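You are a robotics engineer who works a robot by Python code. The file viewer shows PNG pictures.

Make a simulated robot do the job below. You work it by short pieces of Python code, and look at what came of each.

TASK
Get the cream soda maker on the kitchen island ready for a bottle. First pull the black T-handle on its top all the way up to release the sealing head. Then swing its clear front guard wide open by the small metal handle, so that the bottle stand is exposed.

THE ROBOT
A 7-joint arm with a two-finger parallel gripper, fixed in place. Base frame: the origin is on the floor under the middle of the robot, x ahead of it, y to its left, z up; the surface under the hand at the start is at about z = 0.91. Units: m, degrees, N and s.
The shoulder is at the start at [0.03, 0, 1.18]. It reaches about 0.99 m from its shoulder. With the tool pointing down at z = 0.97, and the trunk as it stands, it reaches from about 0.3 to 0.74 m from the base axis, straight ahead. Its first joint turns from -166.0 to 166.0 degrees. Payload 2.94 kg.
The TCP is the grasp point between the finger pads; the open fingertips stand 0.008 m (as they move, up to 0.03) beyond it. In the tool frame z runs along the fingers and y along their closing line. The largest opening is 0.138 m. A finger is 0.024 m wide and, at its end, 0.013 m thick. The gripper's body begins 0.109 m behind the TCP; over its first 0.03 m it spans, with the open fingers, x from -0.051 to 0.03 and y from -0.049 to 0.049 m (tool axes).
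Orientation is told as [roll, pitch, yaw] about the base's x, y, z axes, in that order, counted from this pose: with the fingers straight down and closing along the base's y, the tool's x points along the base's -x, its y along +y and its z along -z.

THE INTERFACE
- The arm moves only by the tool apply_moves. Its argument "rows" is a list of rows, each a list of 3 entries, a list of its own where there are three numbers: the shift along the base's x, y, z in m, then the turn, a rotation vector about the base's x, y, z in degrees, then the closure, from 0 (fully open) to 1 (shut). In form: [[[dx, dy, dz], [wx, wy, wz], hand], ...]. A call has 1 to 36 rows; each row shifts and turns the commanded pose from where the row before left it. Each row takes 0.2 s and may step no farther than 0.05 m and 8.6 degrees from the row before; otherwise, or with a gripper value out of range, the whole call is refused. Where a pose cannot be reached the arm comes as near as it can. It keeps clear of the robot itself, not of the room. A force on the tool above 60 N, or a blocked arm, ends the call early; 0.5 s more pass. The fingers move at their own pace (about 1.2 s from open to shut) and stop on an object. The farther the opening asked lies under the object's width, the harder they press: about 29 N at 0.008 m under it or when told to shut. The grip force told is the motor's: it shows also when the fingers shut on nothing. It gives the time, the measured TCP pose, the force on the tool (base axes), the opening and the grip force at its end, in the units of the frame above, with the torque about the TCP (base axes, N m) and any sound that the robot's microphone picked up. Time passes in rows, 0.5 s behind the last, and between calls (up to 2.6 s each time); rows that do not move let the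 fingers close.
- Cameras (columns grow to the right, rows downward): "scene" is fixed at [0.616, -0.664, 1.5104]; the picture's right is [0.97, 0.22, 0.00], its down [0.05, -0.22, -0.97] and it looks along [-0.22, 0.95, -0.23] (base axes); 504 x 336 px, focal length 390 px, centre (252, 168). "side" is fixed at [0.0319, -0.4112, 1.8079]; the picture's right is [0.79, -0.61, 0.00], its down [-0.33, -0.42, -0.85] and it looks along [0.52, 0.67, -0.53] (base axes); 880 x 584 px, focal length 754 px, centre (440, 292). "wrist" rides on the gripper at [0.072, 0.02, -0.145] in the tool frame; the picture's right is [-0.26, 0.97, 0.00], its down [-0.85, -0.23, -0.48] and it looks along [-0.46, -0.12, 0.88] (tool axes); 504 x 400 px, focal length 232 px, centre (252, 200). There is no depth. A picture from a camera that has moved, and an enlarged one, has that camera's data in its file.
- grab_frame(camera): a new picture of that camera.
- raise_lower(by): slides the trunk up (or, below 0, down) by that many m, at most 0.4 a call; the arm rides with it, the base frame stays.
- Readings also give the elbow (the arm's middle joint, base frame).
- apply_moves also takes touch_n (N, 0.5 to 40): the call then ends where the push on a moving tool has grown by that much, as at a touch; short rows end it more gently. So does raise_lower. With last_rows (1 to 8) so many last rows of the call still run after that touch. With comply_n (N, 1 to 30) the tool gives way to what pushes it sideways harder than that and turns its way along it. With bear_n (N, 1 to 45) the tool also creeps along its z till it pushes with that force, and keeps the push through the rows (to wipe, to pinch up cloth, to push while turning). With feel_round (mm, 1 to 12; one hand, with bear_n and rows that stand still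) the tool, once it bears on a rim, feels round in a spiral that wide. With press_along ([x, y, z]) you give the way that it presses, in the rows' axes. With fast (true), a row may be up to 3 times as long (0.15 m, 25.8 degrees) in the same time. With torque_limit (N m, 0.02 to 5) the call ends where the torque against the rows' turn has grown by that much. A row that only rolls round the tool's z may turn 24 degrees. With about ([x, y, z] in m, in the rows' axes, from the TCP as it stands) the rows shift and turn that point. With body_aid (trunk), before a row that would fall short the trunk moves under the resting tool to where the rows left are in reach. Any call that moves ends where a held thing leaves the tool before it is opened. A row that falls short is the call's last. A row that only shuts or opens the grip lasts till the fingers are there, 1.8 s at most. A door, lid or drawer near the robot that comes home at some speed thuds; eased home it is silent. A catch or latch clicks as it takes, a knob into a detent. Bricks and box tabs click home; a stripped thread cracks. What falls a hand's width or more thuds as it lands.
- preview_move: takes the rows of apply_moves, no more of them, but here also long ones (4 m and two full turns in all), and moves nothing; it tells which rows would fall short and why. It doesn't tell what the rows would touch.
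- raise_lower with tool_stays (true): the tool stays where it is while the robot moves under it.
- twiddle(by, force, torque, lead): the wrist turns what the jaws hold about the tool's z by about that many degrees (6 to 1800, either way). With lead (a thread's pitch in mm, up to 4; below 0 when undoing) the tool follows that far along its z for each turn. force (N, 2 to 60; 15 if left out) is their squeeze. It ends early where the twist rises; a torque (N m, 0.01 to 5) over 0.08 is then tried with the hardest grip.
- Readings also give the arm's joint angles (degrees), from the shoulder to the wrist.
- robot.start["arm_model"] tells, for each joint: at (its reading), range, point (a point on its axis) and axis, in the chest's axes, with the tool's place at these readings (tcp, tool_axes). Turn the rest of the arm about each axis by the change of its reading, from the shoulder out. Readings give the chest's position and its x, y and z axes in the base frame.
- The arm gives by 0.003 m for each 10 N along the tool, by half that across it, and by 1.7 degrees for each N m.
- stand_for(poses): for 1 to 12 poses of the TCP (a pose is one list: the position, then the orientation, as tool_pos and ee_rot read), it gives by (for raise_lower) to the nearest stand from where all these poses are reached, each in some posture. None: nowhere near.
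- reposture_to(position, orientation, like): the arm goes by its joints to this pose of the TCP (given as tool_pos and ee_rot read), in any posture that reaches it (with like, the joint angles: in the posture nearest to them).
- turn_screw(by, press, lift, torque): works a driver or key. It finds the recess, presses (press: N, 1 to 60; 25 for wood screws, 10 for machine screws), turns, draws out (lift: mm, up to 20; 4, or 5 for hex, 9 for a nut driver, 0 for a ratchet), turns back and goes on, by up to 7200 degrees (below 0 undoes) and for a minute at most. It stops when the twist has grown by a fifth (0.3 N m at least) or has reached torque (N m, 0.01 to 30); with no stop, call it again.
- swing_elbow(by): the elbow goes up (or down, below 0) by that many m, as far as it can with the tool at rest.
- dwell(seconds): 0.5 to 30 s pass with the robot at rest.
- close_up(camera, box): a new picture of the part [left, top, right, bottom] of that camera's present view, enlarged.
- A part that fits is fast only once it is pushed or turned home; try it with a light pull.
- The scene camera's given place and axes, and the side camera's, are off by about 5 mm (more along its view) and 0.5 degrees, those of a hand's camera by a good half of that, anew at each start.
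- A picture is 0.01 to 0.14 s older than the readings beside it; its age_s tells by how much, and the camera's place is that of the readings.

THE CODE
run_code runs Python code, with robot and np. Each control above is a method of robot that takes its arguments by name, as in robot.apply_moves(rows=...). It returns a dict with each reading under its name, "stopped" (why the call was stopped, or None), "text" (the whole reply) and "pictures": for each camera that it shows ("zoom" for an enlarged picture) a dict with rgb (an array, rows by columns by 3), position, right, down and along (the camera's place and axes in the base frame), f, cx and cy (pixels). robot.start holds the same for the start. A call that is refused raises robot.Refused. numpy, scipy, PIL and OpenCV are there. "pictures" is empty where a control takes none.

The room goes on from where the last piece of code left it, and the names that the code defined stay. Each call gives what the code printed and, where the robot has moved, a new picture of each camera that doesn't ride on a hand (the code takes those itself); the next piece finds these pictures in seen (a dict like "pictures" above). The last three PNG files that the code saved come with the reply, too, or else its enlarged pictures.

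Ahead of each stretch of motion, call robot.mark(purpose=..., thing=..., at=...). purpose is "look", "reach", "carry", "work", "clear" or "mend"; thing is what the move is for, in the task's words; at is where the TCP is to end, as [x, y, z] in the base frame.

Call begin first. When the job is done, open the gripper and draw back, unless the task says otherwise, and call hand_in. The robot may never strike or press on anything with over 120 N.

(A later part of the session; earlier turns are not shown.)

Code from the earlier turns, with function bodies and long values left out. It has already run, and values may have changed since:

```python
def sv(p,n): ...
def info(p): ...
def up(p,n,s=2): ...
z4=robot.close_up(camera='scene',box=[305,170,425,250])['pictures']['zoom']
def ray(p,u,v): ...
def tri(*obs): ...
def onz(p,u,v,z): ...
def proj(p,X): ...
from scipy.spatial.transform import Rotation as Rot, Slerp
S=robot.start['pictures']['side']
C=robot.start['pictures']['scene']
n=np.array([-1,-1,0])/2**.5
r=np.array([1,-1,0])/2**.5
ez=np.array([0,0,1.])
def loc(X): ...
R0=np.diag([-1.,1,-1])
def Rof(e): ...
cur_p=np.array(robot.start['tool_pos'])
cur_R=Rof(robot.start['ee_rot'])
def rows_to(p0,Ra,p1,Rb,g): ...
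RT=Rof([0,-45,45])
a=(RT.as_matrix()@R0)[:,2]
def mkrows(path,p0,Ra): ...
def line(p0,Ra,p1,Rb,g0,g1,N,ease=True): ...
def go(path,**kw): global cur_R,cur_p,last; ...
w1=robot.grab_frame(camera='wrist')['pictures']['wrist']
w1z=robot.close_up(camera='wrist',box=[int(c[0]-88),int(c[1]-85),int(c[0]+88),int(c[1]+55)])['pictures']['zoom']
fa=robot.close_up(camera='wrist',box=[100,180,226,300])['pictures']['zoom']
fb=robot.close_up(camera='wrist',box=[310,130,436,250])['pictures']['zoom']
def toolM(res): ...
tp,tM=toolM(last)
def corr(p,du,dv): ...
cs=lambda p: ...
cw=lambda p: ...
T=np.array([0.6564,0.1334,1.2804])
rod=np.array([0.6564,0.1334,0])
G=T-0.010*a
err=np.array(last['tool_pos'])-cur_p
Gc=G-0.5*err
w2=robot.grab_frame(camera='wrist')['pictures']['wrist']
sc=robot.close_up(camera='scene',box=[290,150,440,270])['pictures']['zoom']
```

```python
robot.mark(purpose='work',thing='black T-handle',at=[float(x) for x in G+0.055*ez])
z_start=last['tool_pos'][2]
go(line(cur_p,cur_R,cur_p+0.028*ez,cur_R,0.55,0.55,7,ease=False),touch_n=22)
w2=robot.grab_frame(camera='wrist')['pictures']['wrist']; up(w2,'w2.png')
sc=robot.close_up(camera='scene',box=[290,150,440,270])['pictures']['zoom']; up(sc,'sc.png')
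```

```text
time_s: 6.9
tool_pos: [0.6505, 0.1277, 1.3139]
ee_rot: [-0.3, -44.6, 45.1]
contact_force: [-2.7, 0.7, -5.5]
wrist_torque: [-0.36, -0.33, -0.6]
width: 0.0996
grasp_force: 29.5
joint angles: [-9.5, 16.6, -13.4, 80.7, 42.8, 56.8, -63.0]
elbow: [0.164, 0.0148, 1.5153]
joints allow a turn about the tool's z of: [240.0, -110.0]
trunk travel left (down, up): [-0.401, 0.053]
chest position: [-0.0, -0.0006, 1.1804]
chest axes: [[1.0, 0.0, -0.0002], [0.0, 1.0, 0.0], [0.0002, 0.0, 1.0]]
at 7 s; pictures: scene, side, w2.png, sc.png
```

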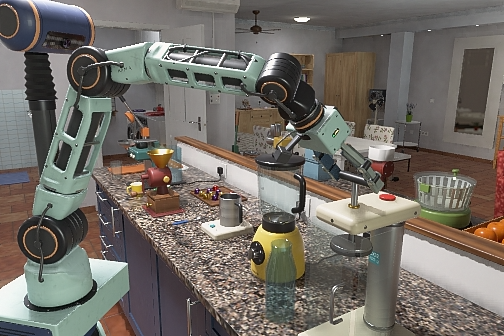

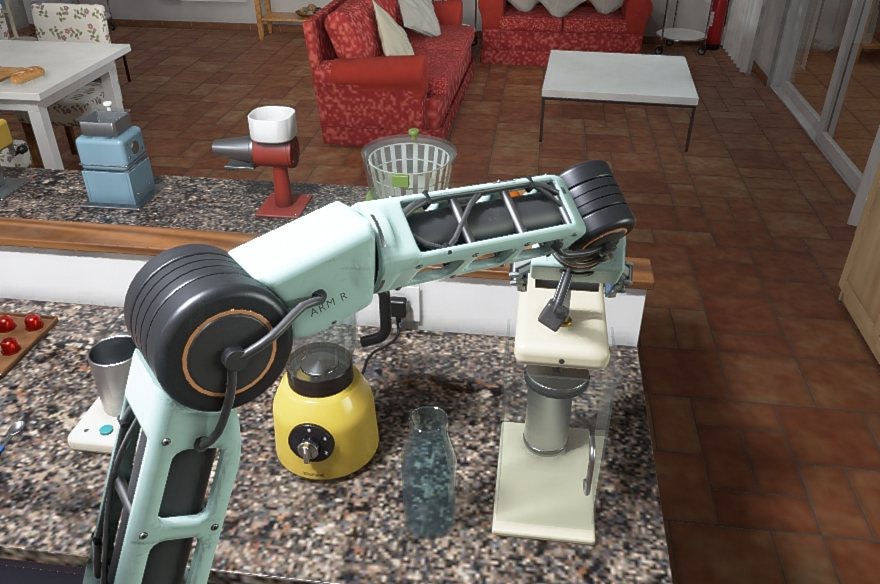

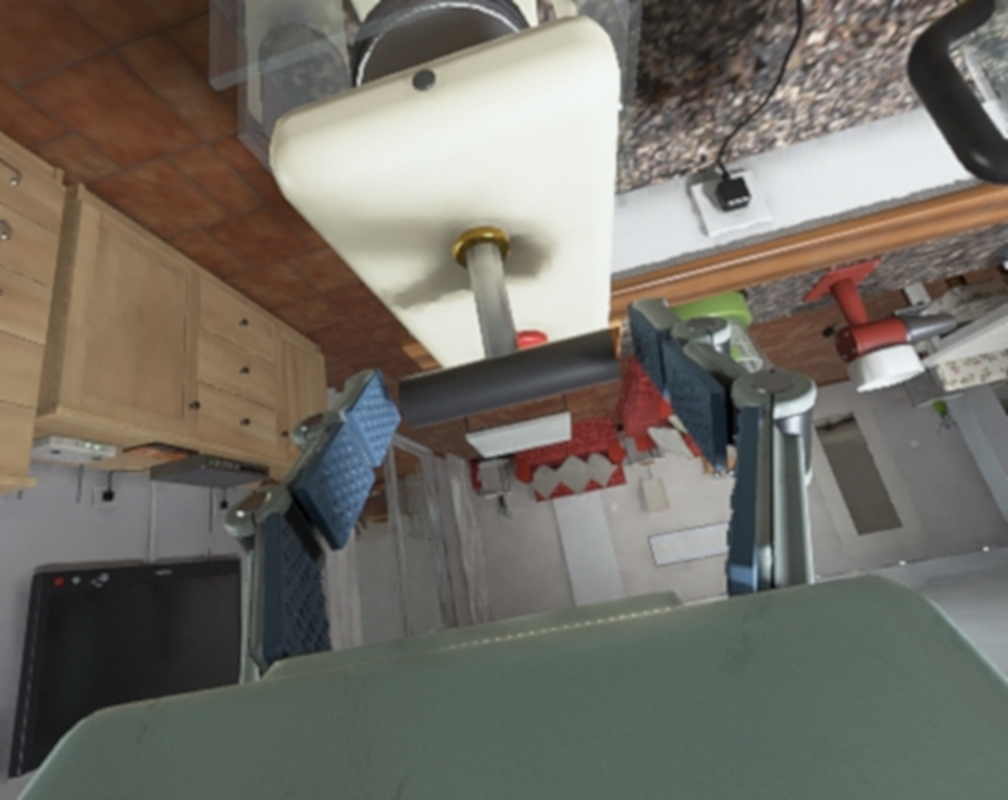

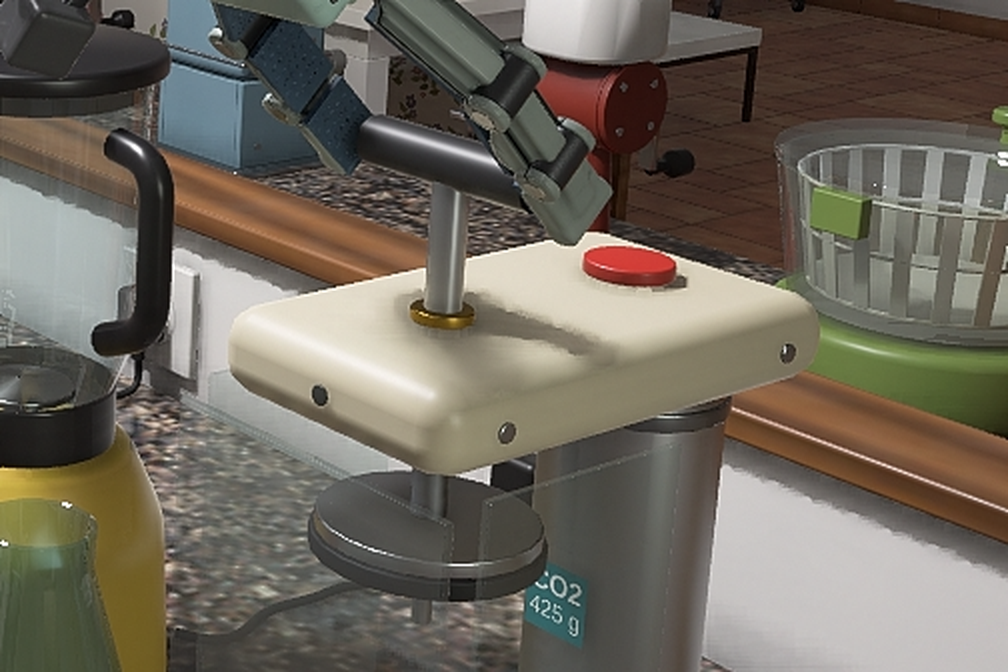

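```python
go(line(cur_p,cur_R,cur_p+0.048*ez,cur_R,0.55,0.55,20,ease=False),touch_n=7)
print('lifted',last['tool_pos'][2]-z_start)
w2=robot.grab_frame(camera='wrist')['pictures']['wrist']; up(w2,'w2.png')
sc=robot.close_up(camera='scene',box=[290,150,440,270])['pictures']['zoom']; up(sc,'sc.png')
```

```text
time_s: 10.8
tool_pos: [0.6523, 0.1281, 1.3478]
ee_rot: [-0.2, -44.5, 45.2]
contact_force: [-1.4, -0.5, -3.0]
wrist_torque: [0.1, 0.1, 0.22]
width: 0.0996
grasp_force: 29.2
joint angles: [-9.4, 16.9, -13.6, 74.8, 40.8, 61.5, -59.0]
elbow: [0.1676, 0.0129, 1.5149]
joints allow a turn about the tool's z of: [240.0, -120.0]
trunk travel left (down, up): [-0.4, 0.053]
chest position: [-0.0, -0.0007, 1.1804]
chest axes: [[1.0, 0.0, -0.0001], [0.0, 1.0, 0.0001], [0.0001, -0.0001, 1.0]]
stopped in row 17: the force on the tool changed by as much as was asked; the commanded pose now lies on the row's line, as far along as the tool got
lifted 0.06140000000000012
at 11 s; pictures: scene, side, w2.png, sc.png
```

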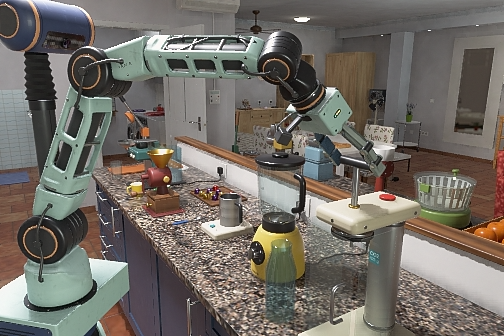

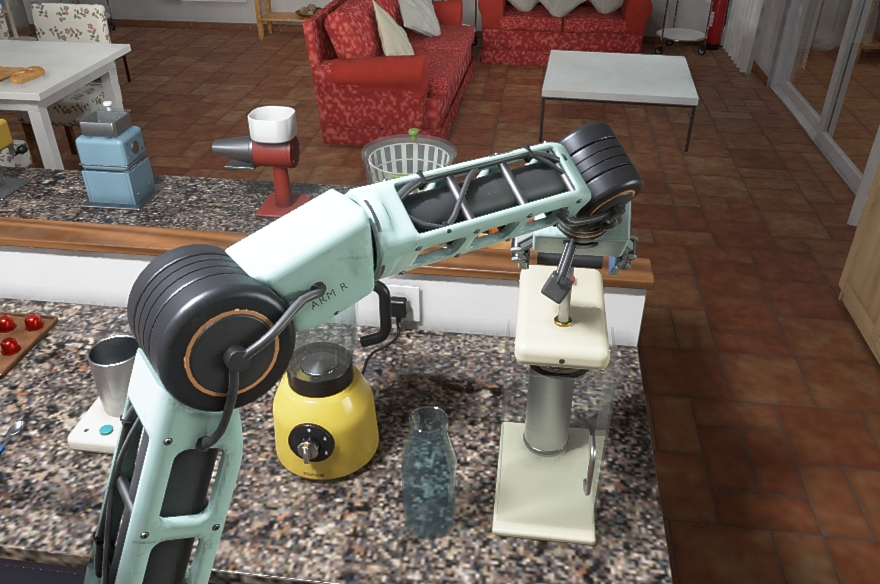

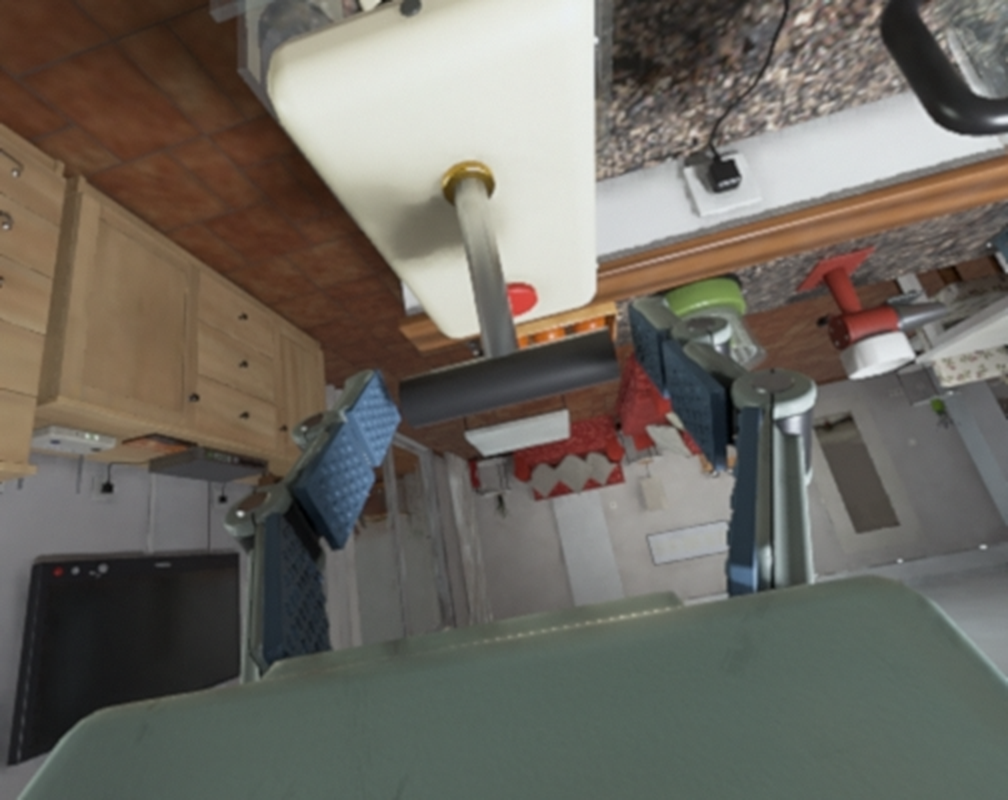

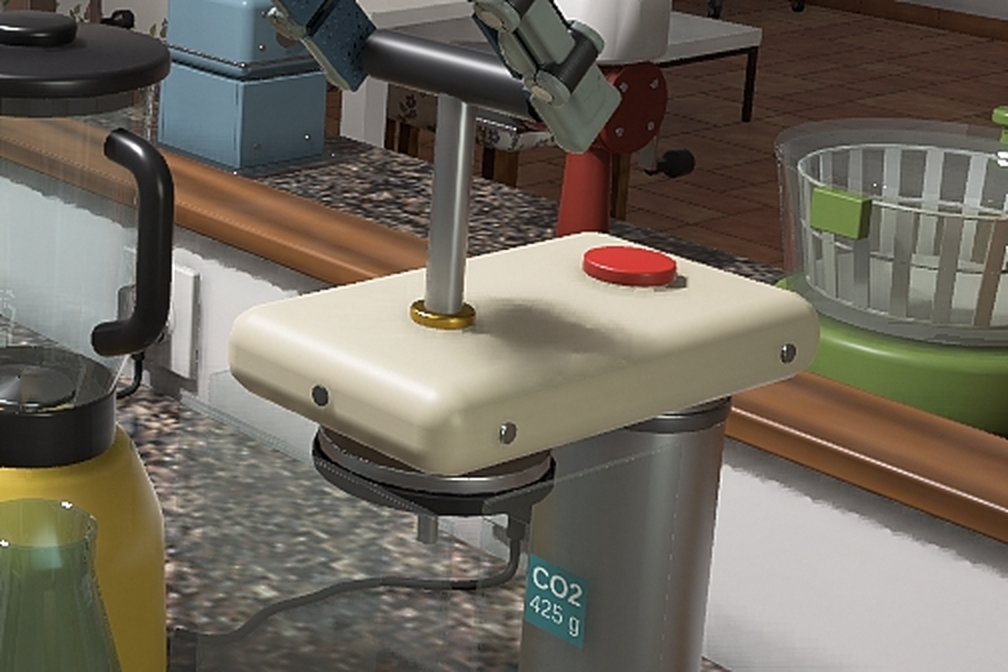

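```python
go(line(cur_p,cur_R,cur_p+0.004*ez,cur_R,0.55,0.55,3,ease=False),touch_n=18)
print('lifted',last['tool_pos'][2]-z_start)
sc=robot.close_up(camera='scene',box=[290,150,440,270])['pictures']['zoom']; up(sc,'sc.png')
```

```text
time_s: 11.8
tool_pos: [0.6524, 0.128, 1.3477]
ee_rot: [-0.2, -44.8, 45.2]
contact_force: [-4.4, -1.4, -8.5]
wrist_torque: [-0.13, -0.07, 0.03]
width: 0.0996
grasp_force: 29.2
joint angles: [-9.2, 16.7, -13.5, 75.2, 41.1, 61.2, -59.4]
elbow: [0.1628, 0.0129, 1.5171]
joints allow a turn about the tool's z of: [240.0, -120.0]
trunk travel left (down, up): [-0.4, 0.053]
chest position: [0.0003, -0.0005, 1.1803]
chest axes: [[1.0, 0.0, -0.0005], [0.0, 1.0, -0.0001], [0.0005, 0.0001, 1.0]]
lifted 0.06129999999999991
at 12 s; pictures: scene, side, sc.png
```

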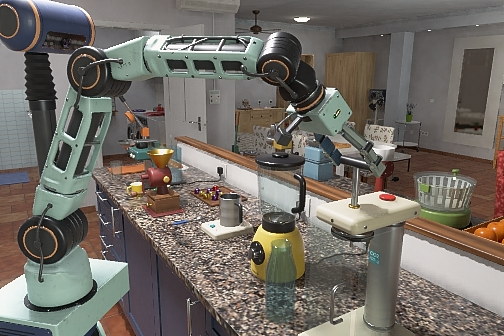

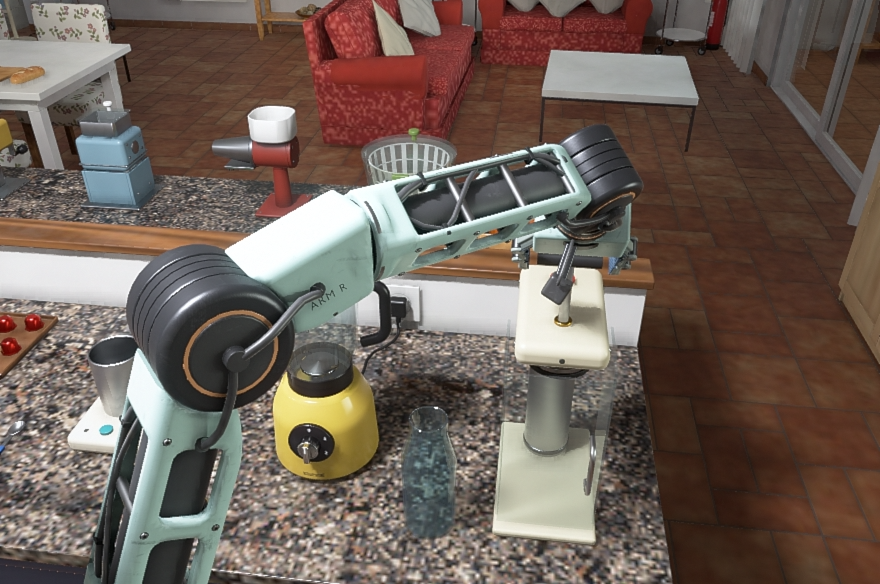

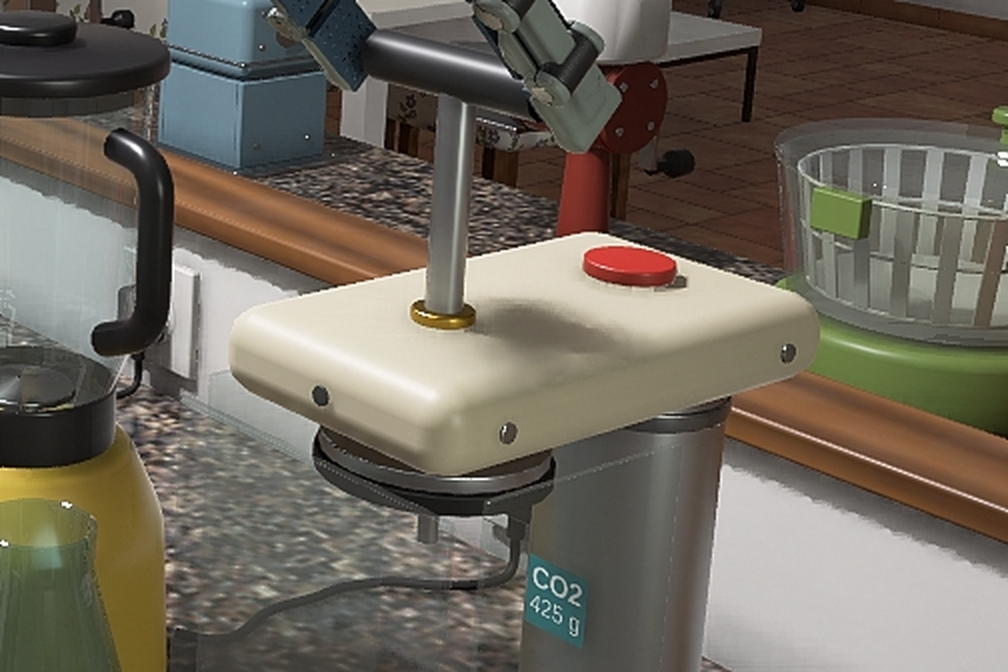

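```python
robot.mark(purpose='clear',thing='black T-handle',at=[float(x) for x in cur_p])
go([(cur_p,cur_R,0.1)])
sc_up=robot.close_up(camera='scene',box=[290,150,440,270])['pictures']['zoom']; up(sc_up,'sc.png')
w2=robot.grab_frame(camera='wrist')['pictures']['wrist']; up(w2,'w2.png')
```

```text
time_s: 13.3
tool_pos: [0.6525, 0.128, 1.3478]
ee_rot: [-0.3, -44.8, 45.2]
contact_force: [0.3, 0.4, -0.2]
mean force: [-0.02, 0.06, -0.25]
wrist_torque: [-0.03, -0.02, -0.02]
width: 0.1242
grasp_force: 0.0
joint angles: [-9.2, 16.8, -13.5, 75.2, 41.1, 61.1, -59.4]
elbow: [0.1628, 0.0129, 1.5171]
joints allow a turn about the tool's z of: [240.0, -120.0]
trunk travel left (down, up): [-0.401, 0.053]
chest position: [-0.0001, -0.0006, 1.1804]
chest axes: [[1.0, 0.0, 0.0], [0.0, 1.0, 0.0], [0.0, 0.0, 1.0]]
at 13 s; pictures: scene, side, sc.png, w2.png
```

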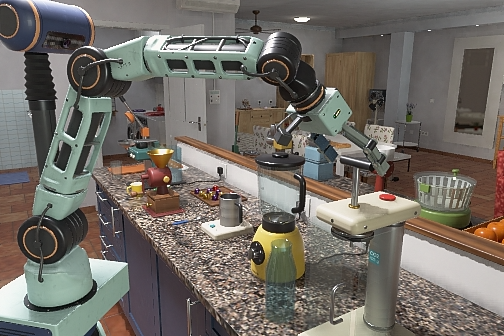

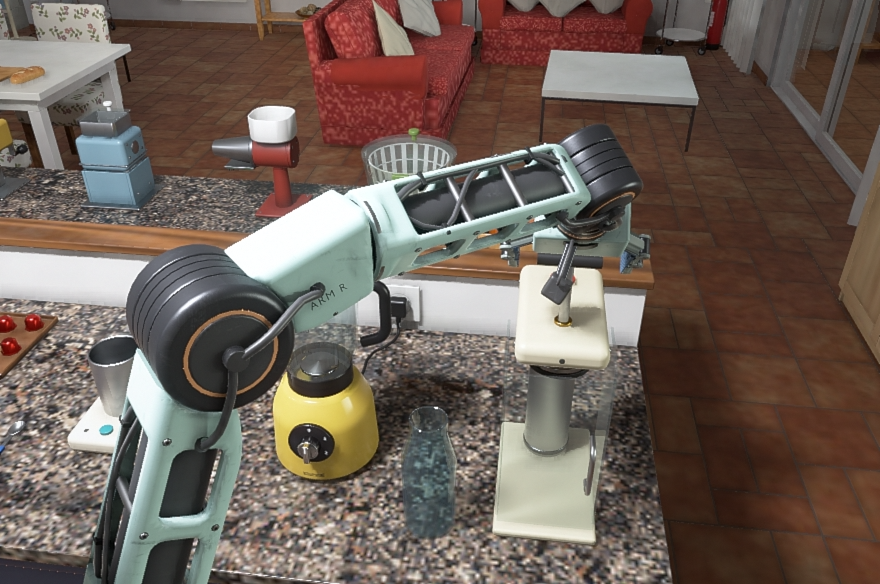

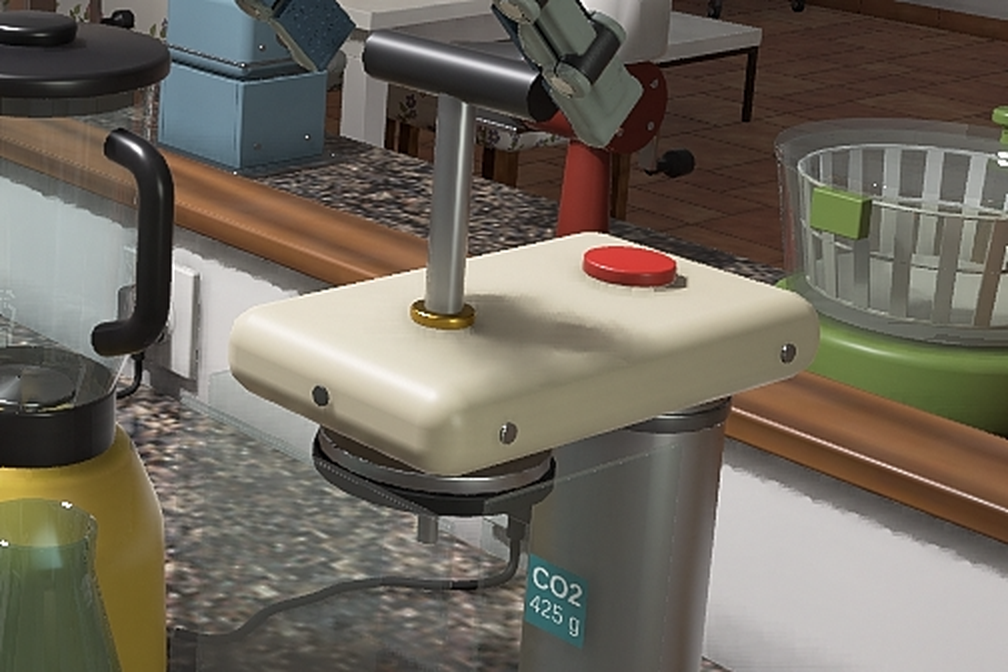

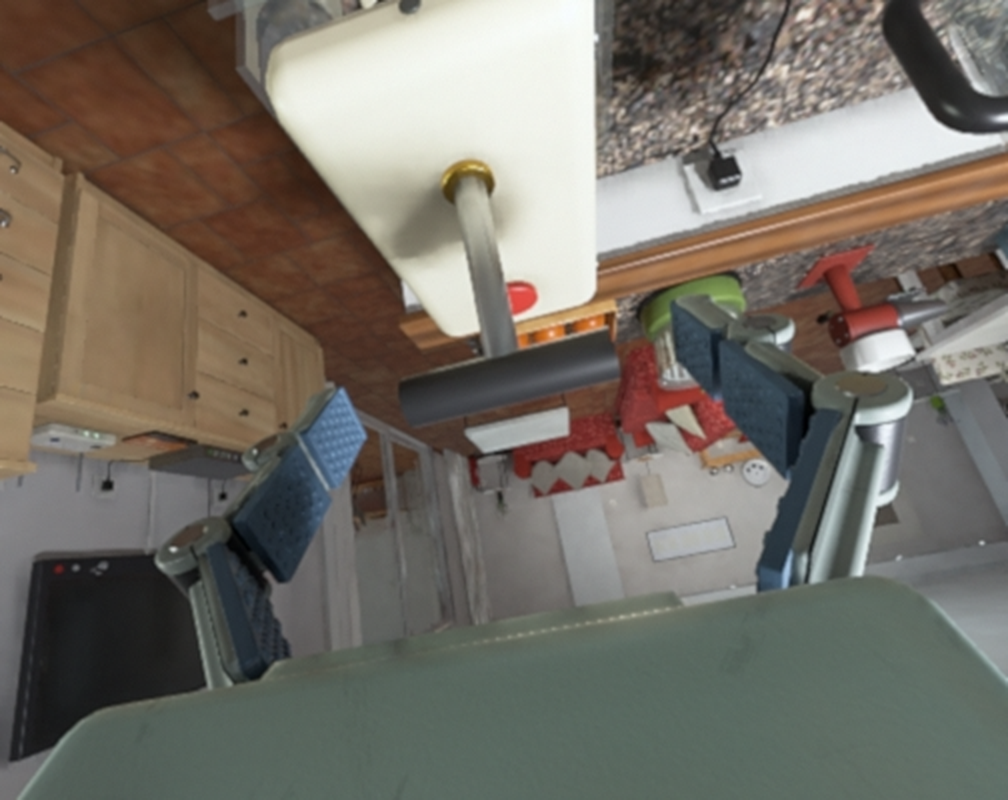

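```python
H=rod+0.097*n+0.0495*r+1.074*ez
RD=Rof([0,-45,55]); aD=(RD.as_matrix()@R0)[:,2]
GD=H-0.018*aD
preD=GD-0.06*aD
def bez(Ps,N,Ra,Rb,gf):
    ts=np.linspace(0,1,400); B=np.array([(1-t)**3*Ps[0]+3*(1-t)**2*t*Ps[1]+3*(1-t)*t*t*Ps[2]+t**3*Ps[3] for t in ts])
    L=np.r_[0,np.cumsum(np.linalg.norm(np.diff(B,axis=0),axis=1))]; sl=Slerp([0,1],Rot.concatenate([Ra,Rb])); out=[]
    for i in range(1,N+1):
        t=i/N; s=min(1,t*t*(3-2*t))
        out.append((np.array([np.interp(s*L[-1],L,B[:,k]) for k in range(3)]),sl(s),gf(s)))
    return out
path=bez([cur_p,cur_p+0.17*n+0.02*ez,preD+0.03*n+0.17*ez,preD],13,cur_R,RD,lambda s:0.1+0.6*np.clip((s-0.2)/0.6,0,1))
for p,R,g in path: print(loc(p),round(g,2))
robot.mark(purpose='reach',thing='small metal handle of the clear front guard',at=[float(x) for x in GD])
go(path)
w3=robot.grab_frame(camera='wrist')['pictures']['wrist']; up(w3,'w3.png')
c=proj(w3,H)
w3z=robot.close_up(camera='wrist',box=[int(c[0]-88),int(c[1]-70),int(c[0]+88),int(c[1]+70)])['pictures']['zoom']; up(w3z,'w3z.png')
for dz in (-0.03,0,0.03): print(dz,2*proj(cw(w3z),H+dz*ez))
sc3=robot.close_up(camera='scene',box=[255,236,405,336])['pictures']['zoom']; up(sc3,'sc3.png')
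for dz in (-0.03,0,0.03): print(dz,2*proj(cs(sc3),H+dz*ez))
```

```text
[0.0126 0.0009 1.3525] 0.1
[0.0292 0.0012 1.354 ] 0.1
[0.0544 0.0026 1.355 ] 0.1
[0.0863 0.0063 1.3532] 0.13
[0.121  0.0142 1.3436] 0.23
[0.1495 0.0268 1.3194] 0.34
[0.1629 0.0396 1.2833] 0.46
[0.1654 0.0488 1.2447] 0.57
[0.163  0.0545 1.2082] 0.67
[0.159  0.0575 1.1765] 0.7
[0.1551 0.0587 1.1514] 0.7
[0.1523 0.0591 1.135 ] 0.7
[0.1513 0.0591 1.1292] 0.7
time_s: 16.3
tool_pos: [0.5898, -0.0146, 1.1281]
ee_rot: [0.0, -45.4, 54.9]
contact_force: [0.5, -0.3, 1.1]
wrist_torque: [0.0, 0.04, 0.04]
width: 0.0408
grasp_force: 0.1
joint angles: [8.2, 24.6, -16.2, 101.9, 61.8, 61.3, -112.7]
elbow: [0.2047, -0.0342, 1.4928]
joints allow a turn about the tool's z of: [290.0, -60.0]
trunk travel left (down, up): [-0.401, 0.053]
chest position: [0.0006, 0.0014, 1.1797]
chest axes: [[1.0, 0.0, -0.0002], [0.0, 1.0, -0.0001], [0.0002, 0.0001, 1.0]]
-0.03 [485.2715 256.1355]
0 [515.594  403.8392]
0.03 [548.2931 563.1188]
-0.03 [513.7771 570.8814]
0 [518.794  479.0637]
0.03 [523.9026 385.5679]
at 16 s; pictures: scene, side, w3.png, w3z.png, sc3.png
```

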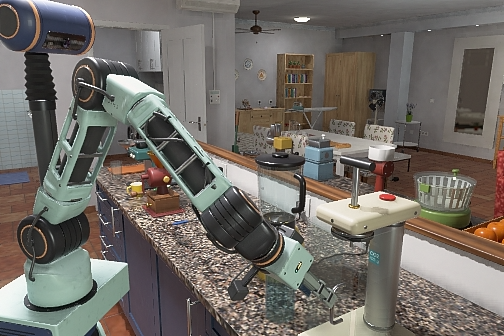

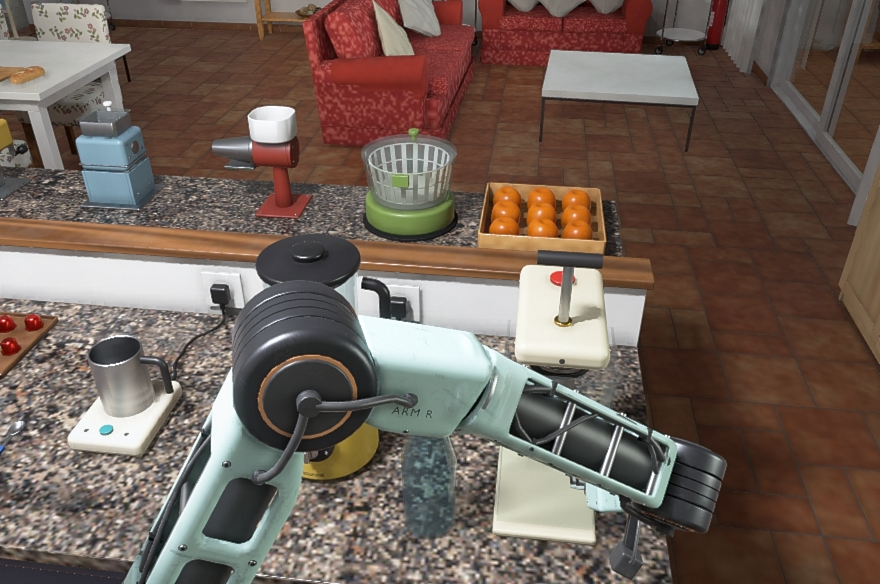

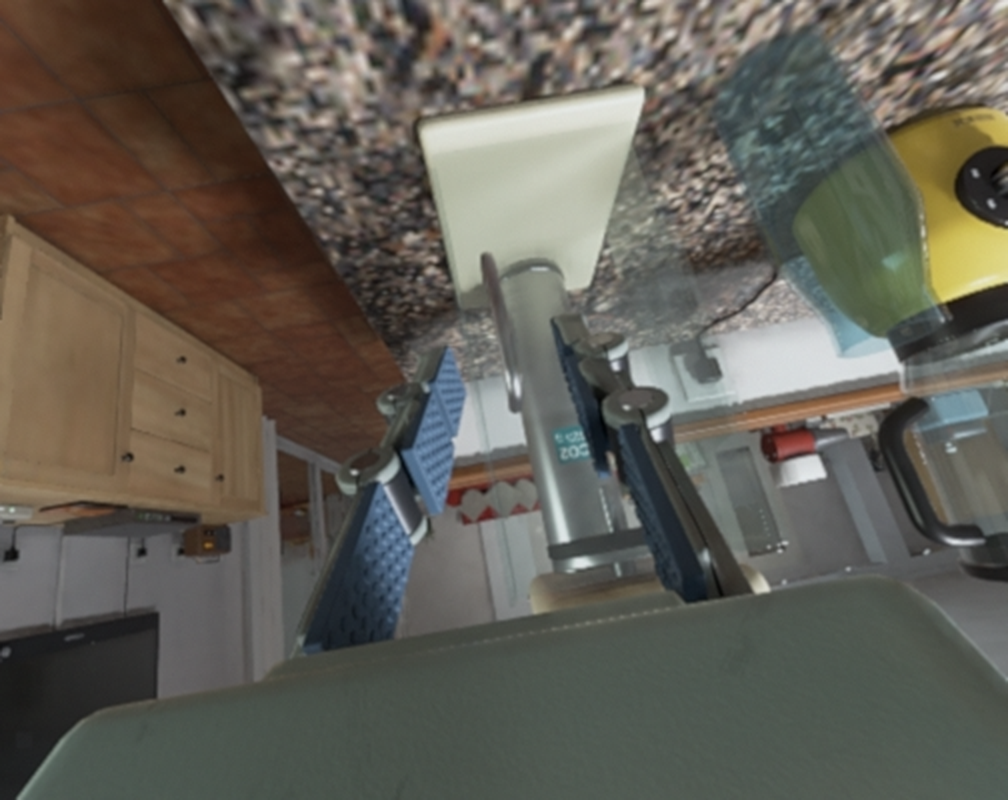

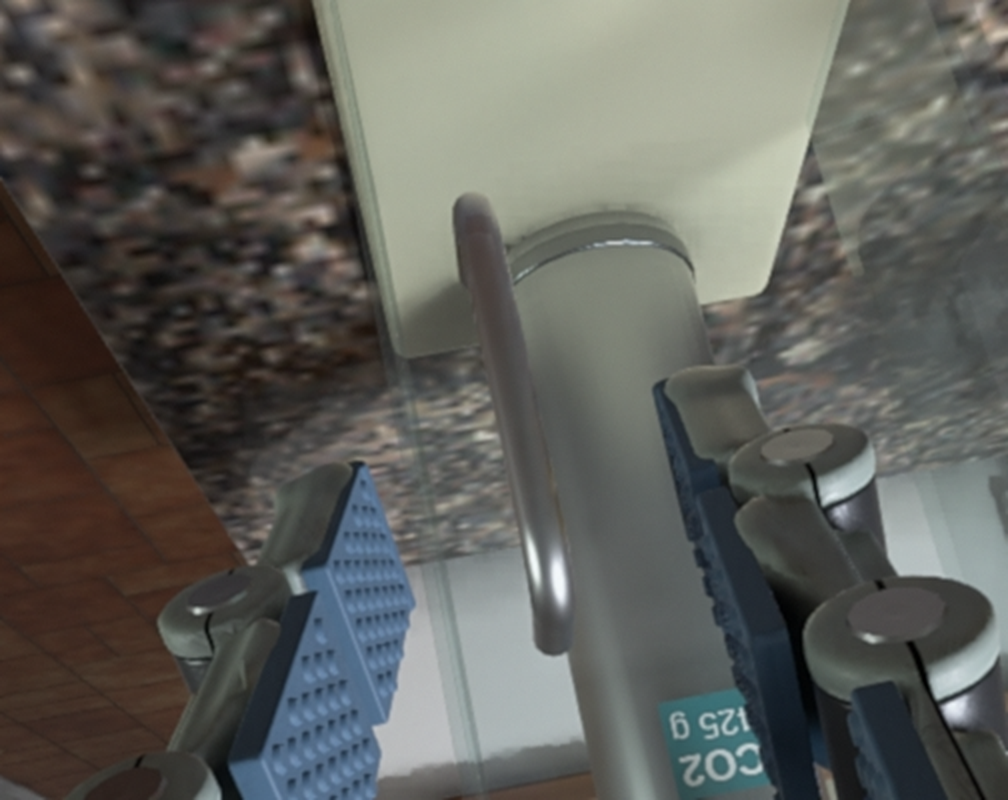

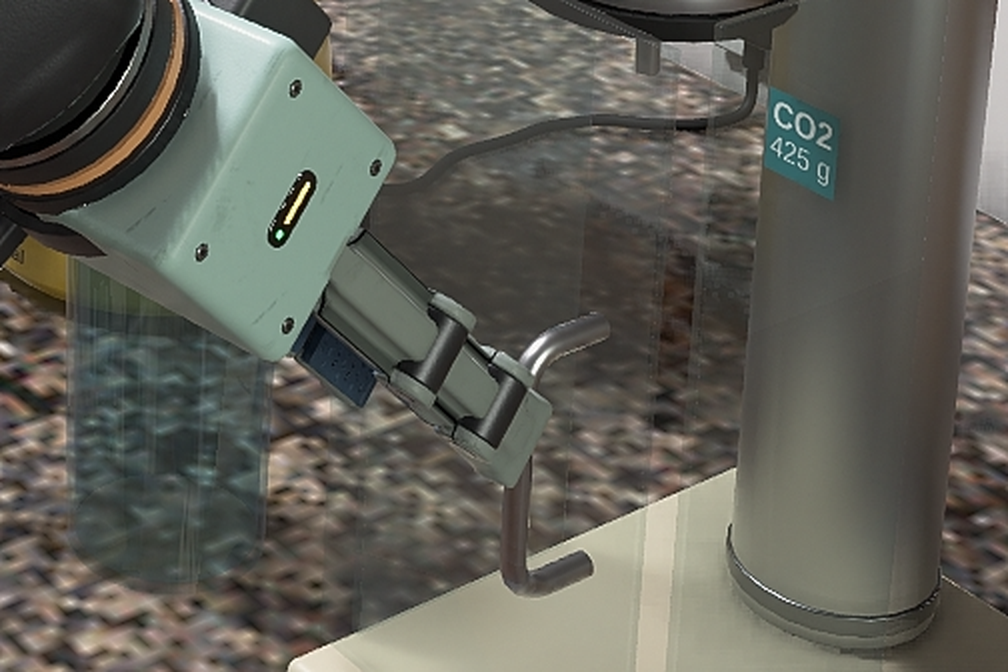

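```python
err=np.array(last['tool_pos'])-cur_p; print(err)
H=H+0.0004*r+0.0003*n
GD=H-0.017*aD
Gc=GD-0.5*err
go(line(cur_p,cur_R,Gc,RD,0.7,0.78,5)+[(Gc,RD,1.0)])
print(GD)
w4=robot.grab_frame(camera='wrist')['pictures']['wrist']; up(w4,'w4.png')
sc4=robot.close_up(camera='scene',box=[255,236,405,336])['pictures']['zoom']; up(sc4,'sc4.png')
```

```text
[-0.0014  0.0008 -0.0011]
time_s: 18.4
tool_pos: [0.616, 0.0184, 1.0862]
ee_rot: [0.1, -45.4, 54.8]
contact_force: [0.9, -0.8, 0.1]
wrist_torque: [-0.02, -0.01, -0.01]
width: 0.008
grasp_force: 29.2
joint angles: [6.2, 29.8, -13.1, 101.0, 65.9, 55.7, -114.6]
elbow: [0.2373, -0.0298, 1.4781]
joints allow a turn about the tool's z of: [290.0, -60.0]
trunk travel left (down, up): [-0.401, 0.053]
chest position: [0.0007, 0.0011, 1.1797]
chest axes: [[1.0, 0.0, -0.0002], [0.0, 1.0, 0.0002], [0.0002, -0.0002, 1.0]]
[0.616  0.0195 1.086 ]
at 18 s; pictures: scene, side, w4.png, sc4.png
```

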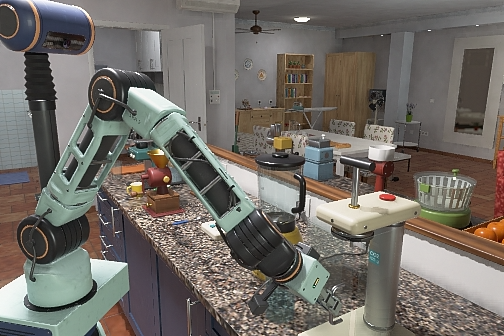

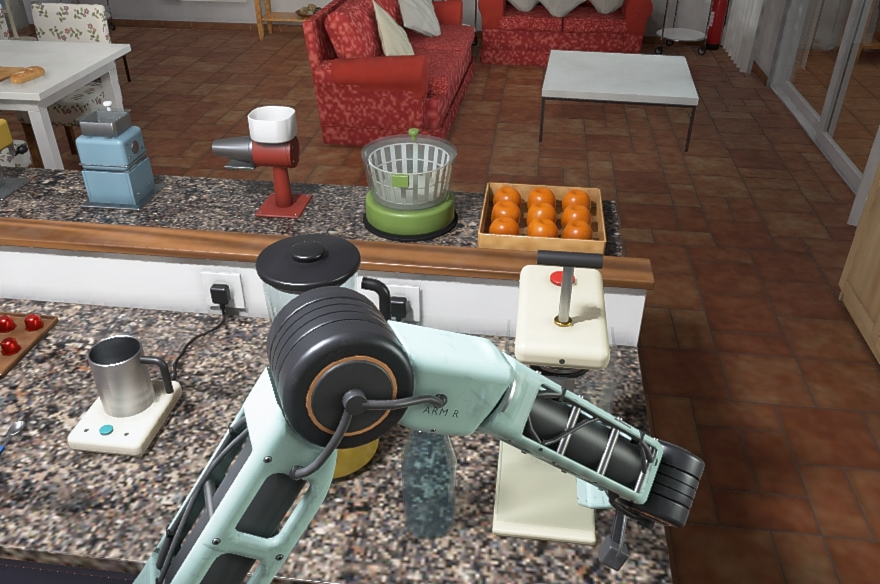

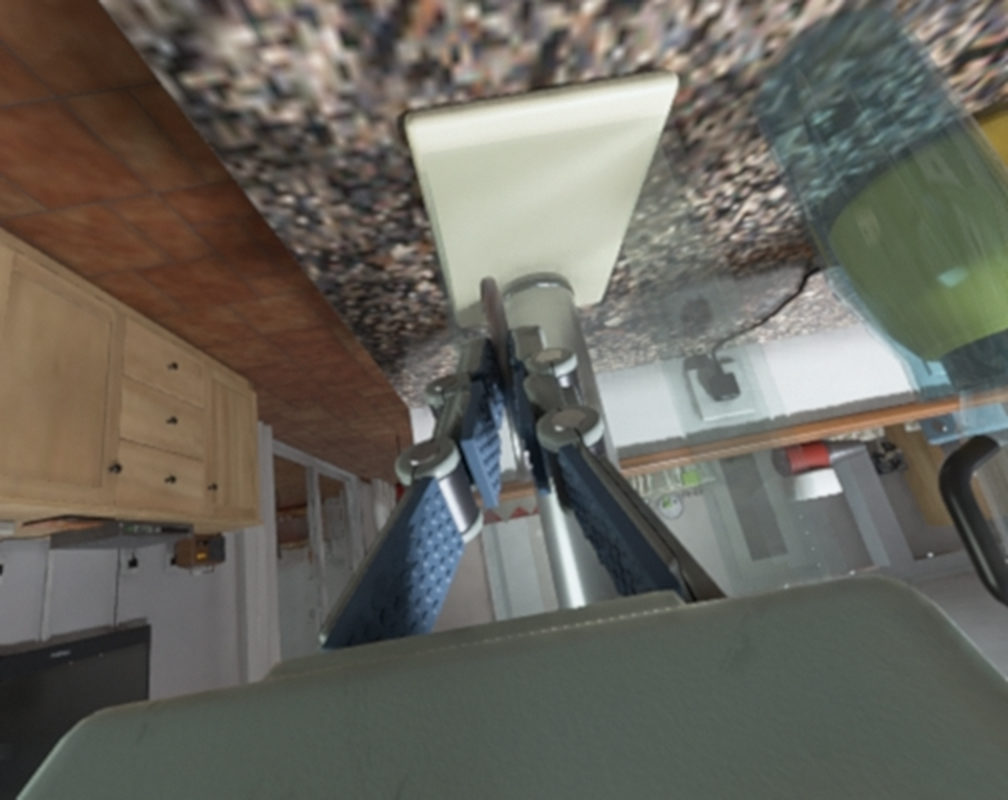

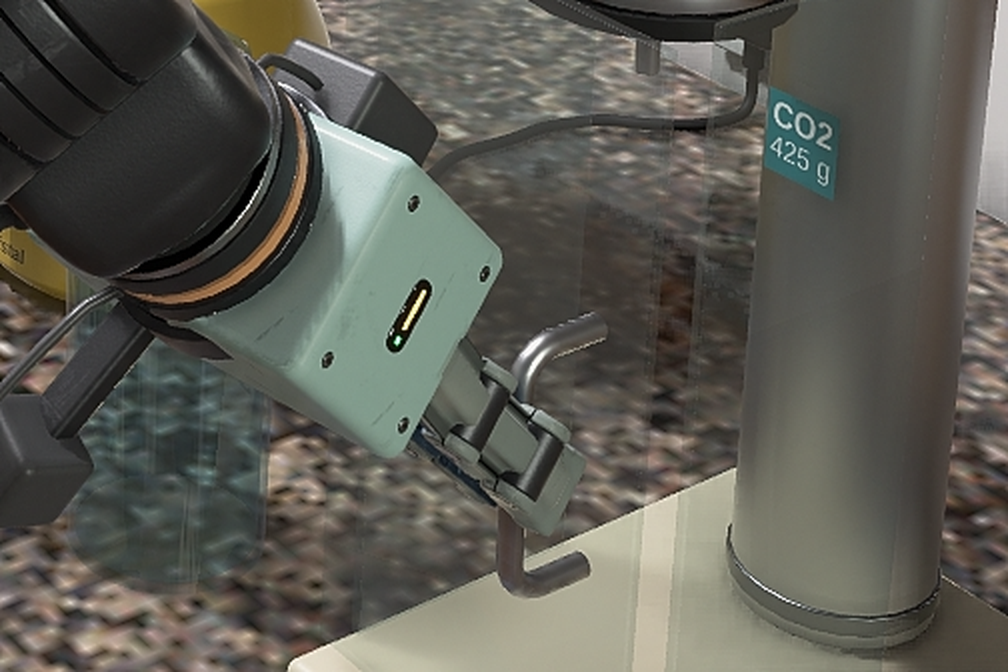

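```python
tp,tM=toolM(last)
x,e=tri((cs(C),256,304),(S,612,556)); print('stalk box',x,tM.T@(x-tp),e)
hinge=rod+0.066*n-0.067*r
p_d0,R_d0=cur_p.copy(),cur_R
m_d0=np.array(last['tool_pos']); mR_d0=Rof(last['ee_rot'])
def doorpose(th,hinge=hinge):
    Q=Rot.from_euler('z',-th,degrees=True); return hinge+Q.apply(p_d0-hinge),Q*R_d0
def report(th):
    tp,tM=toolM(last); b=tp+0.017*tM[:,2]; v=(b-hinge)*[1,1,0]; u=v/np.linalg.norm(v); t=np.cross(u,ez)
    F=np.array(last['contact_force'])
    print('bar',b,'radius',np.linalg.norm(v),'dir',np.degrees(np.arctan2(v[1],v[0])),'F radial',F@u,'F tangential',F@t,'Fz',F[2],'err',tp-doorpose(th)[0])
report(0)
robot.mark(purpose='work',thing='clear front guard, by its small metal handle',at=[float(x) for x in doorpose(100)[0]])
go([(*doorpose(th),1.0) for th in np.arange(2,30.1,2)],touch_n=14)
report(30)
w5=robot.grab_frame(camera='wrist')['pictures']['wrist']; up(w5,'w5.png')
sc5=robot.close_up(camera='scene',box=[200,176,440,336])['pictures']['zoom']; up(sc5,'sc5.png')
```

```text
stalk box [ 0.4986 -0.1038  1.1451] [ 0.0757  0.0258 -0.1606] [0.0014, 0.0014]
bar [0.623  0.0283 1.0743] radius 0.1219244571344971 dir -60.19726103004693 F radial 1.1415072548516194 F tangential -0.3833551709852365 Fz 0.1 err [-0.0007 -0.0007 -0.0003]
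time_s: 21.8
tool_pos: [0.5514, 0.0062, 1.086]
ee_rot: [0.1, -45.4, 24.8]
contact_force: [-1.1, -2.7, 0.2]
wrist_torque: [-0.03, 0.01, 0.07]
width: 0.008
grasp_force: 28.9
joint angles: [1.7, 11.7, -11.4, 129.3, 90.6, 27.6, -117.4]
elbow: [0.1375, -0.0102, 1.5258]
joints allow a turn about the tool's z of: [290.0, -50.0]
trunk travel left (down, up): [-0.401, 0.053]
chest position: [0.0003, 0.0012, 1.1796]
chest axes: [[1.0, 0.0, 0.0002], [0.0, 1.0, 0.0001], [-0.0002, -0.0001, 1.0]]
bar [0.5624 0.0113 1.0741] radius 0.12280294827139515 dir -89.99025793479368 F radial 2.6998129267464446 F tangential 1.1004590681042143 Fz 0.2 err [-0.0005 -0.0011 -0.0005]
at 22 s; pictures: scene, side, w5.png, sc5.png
```

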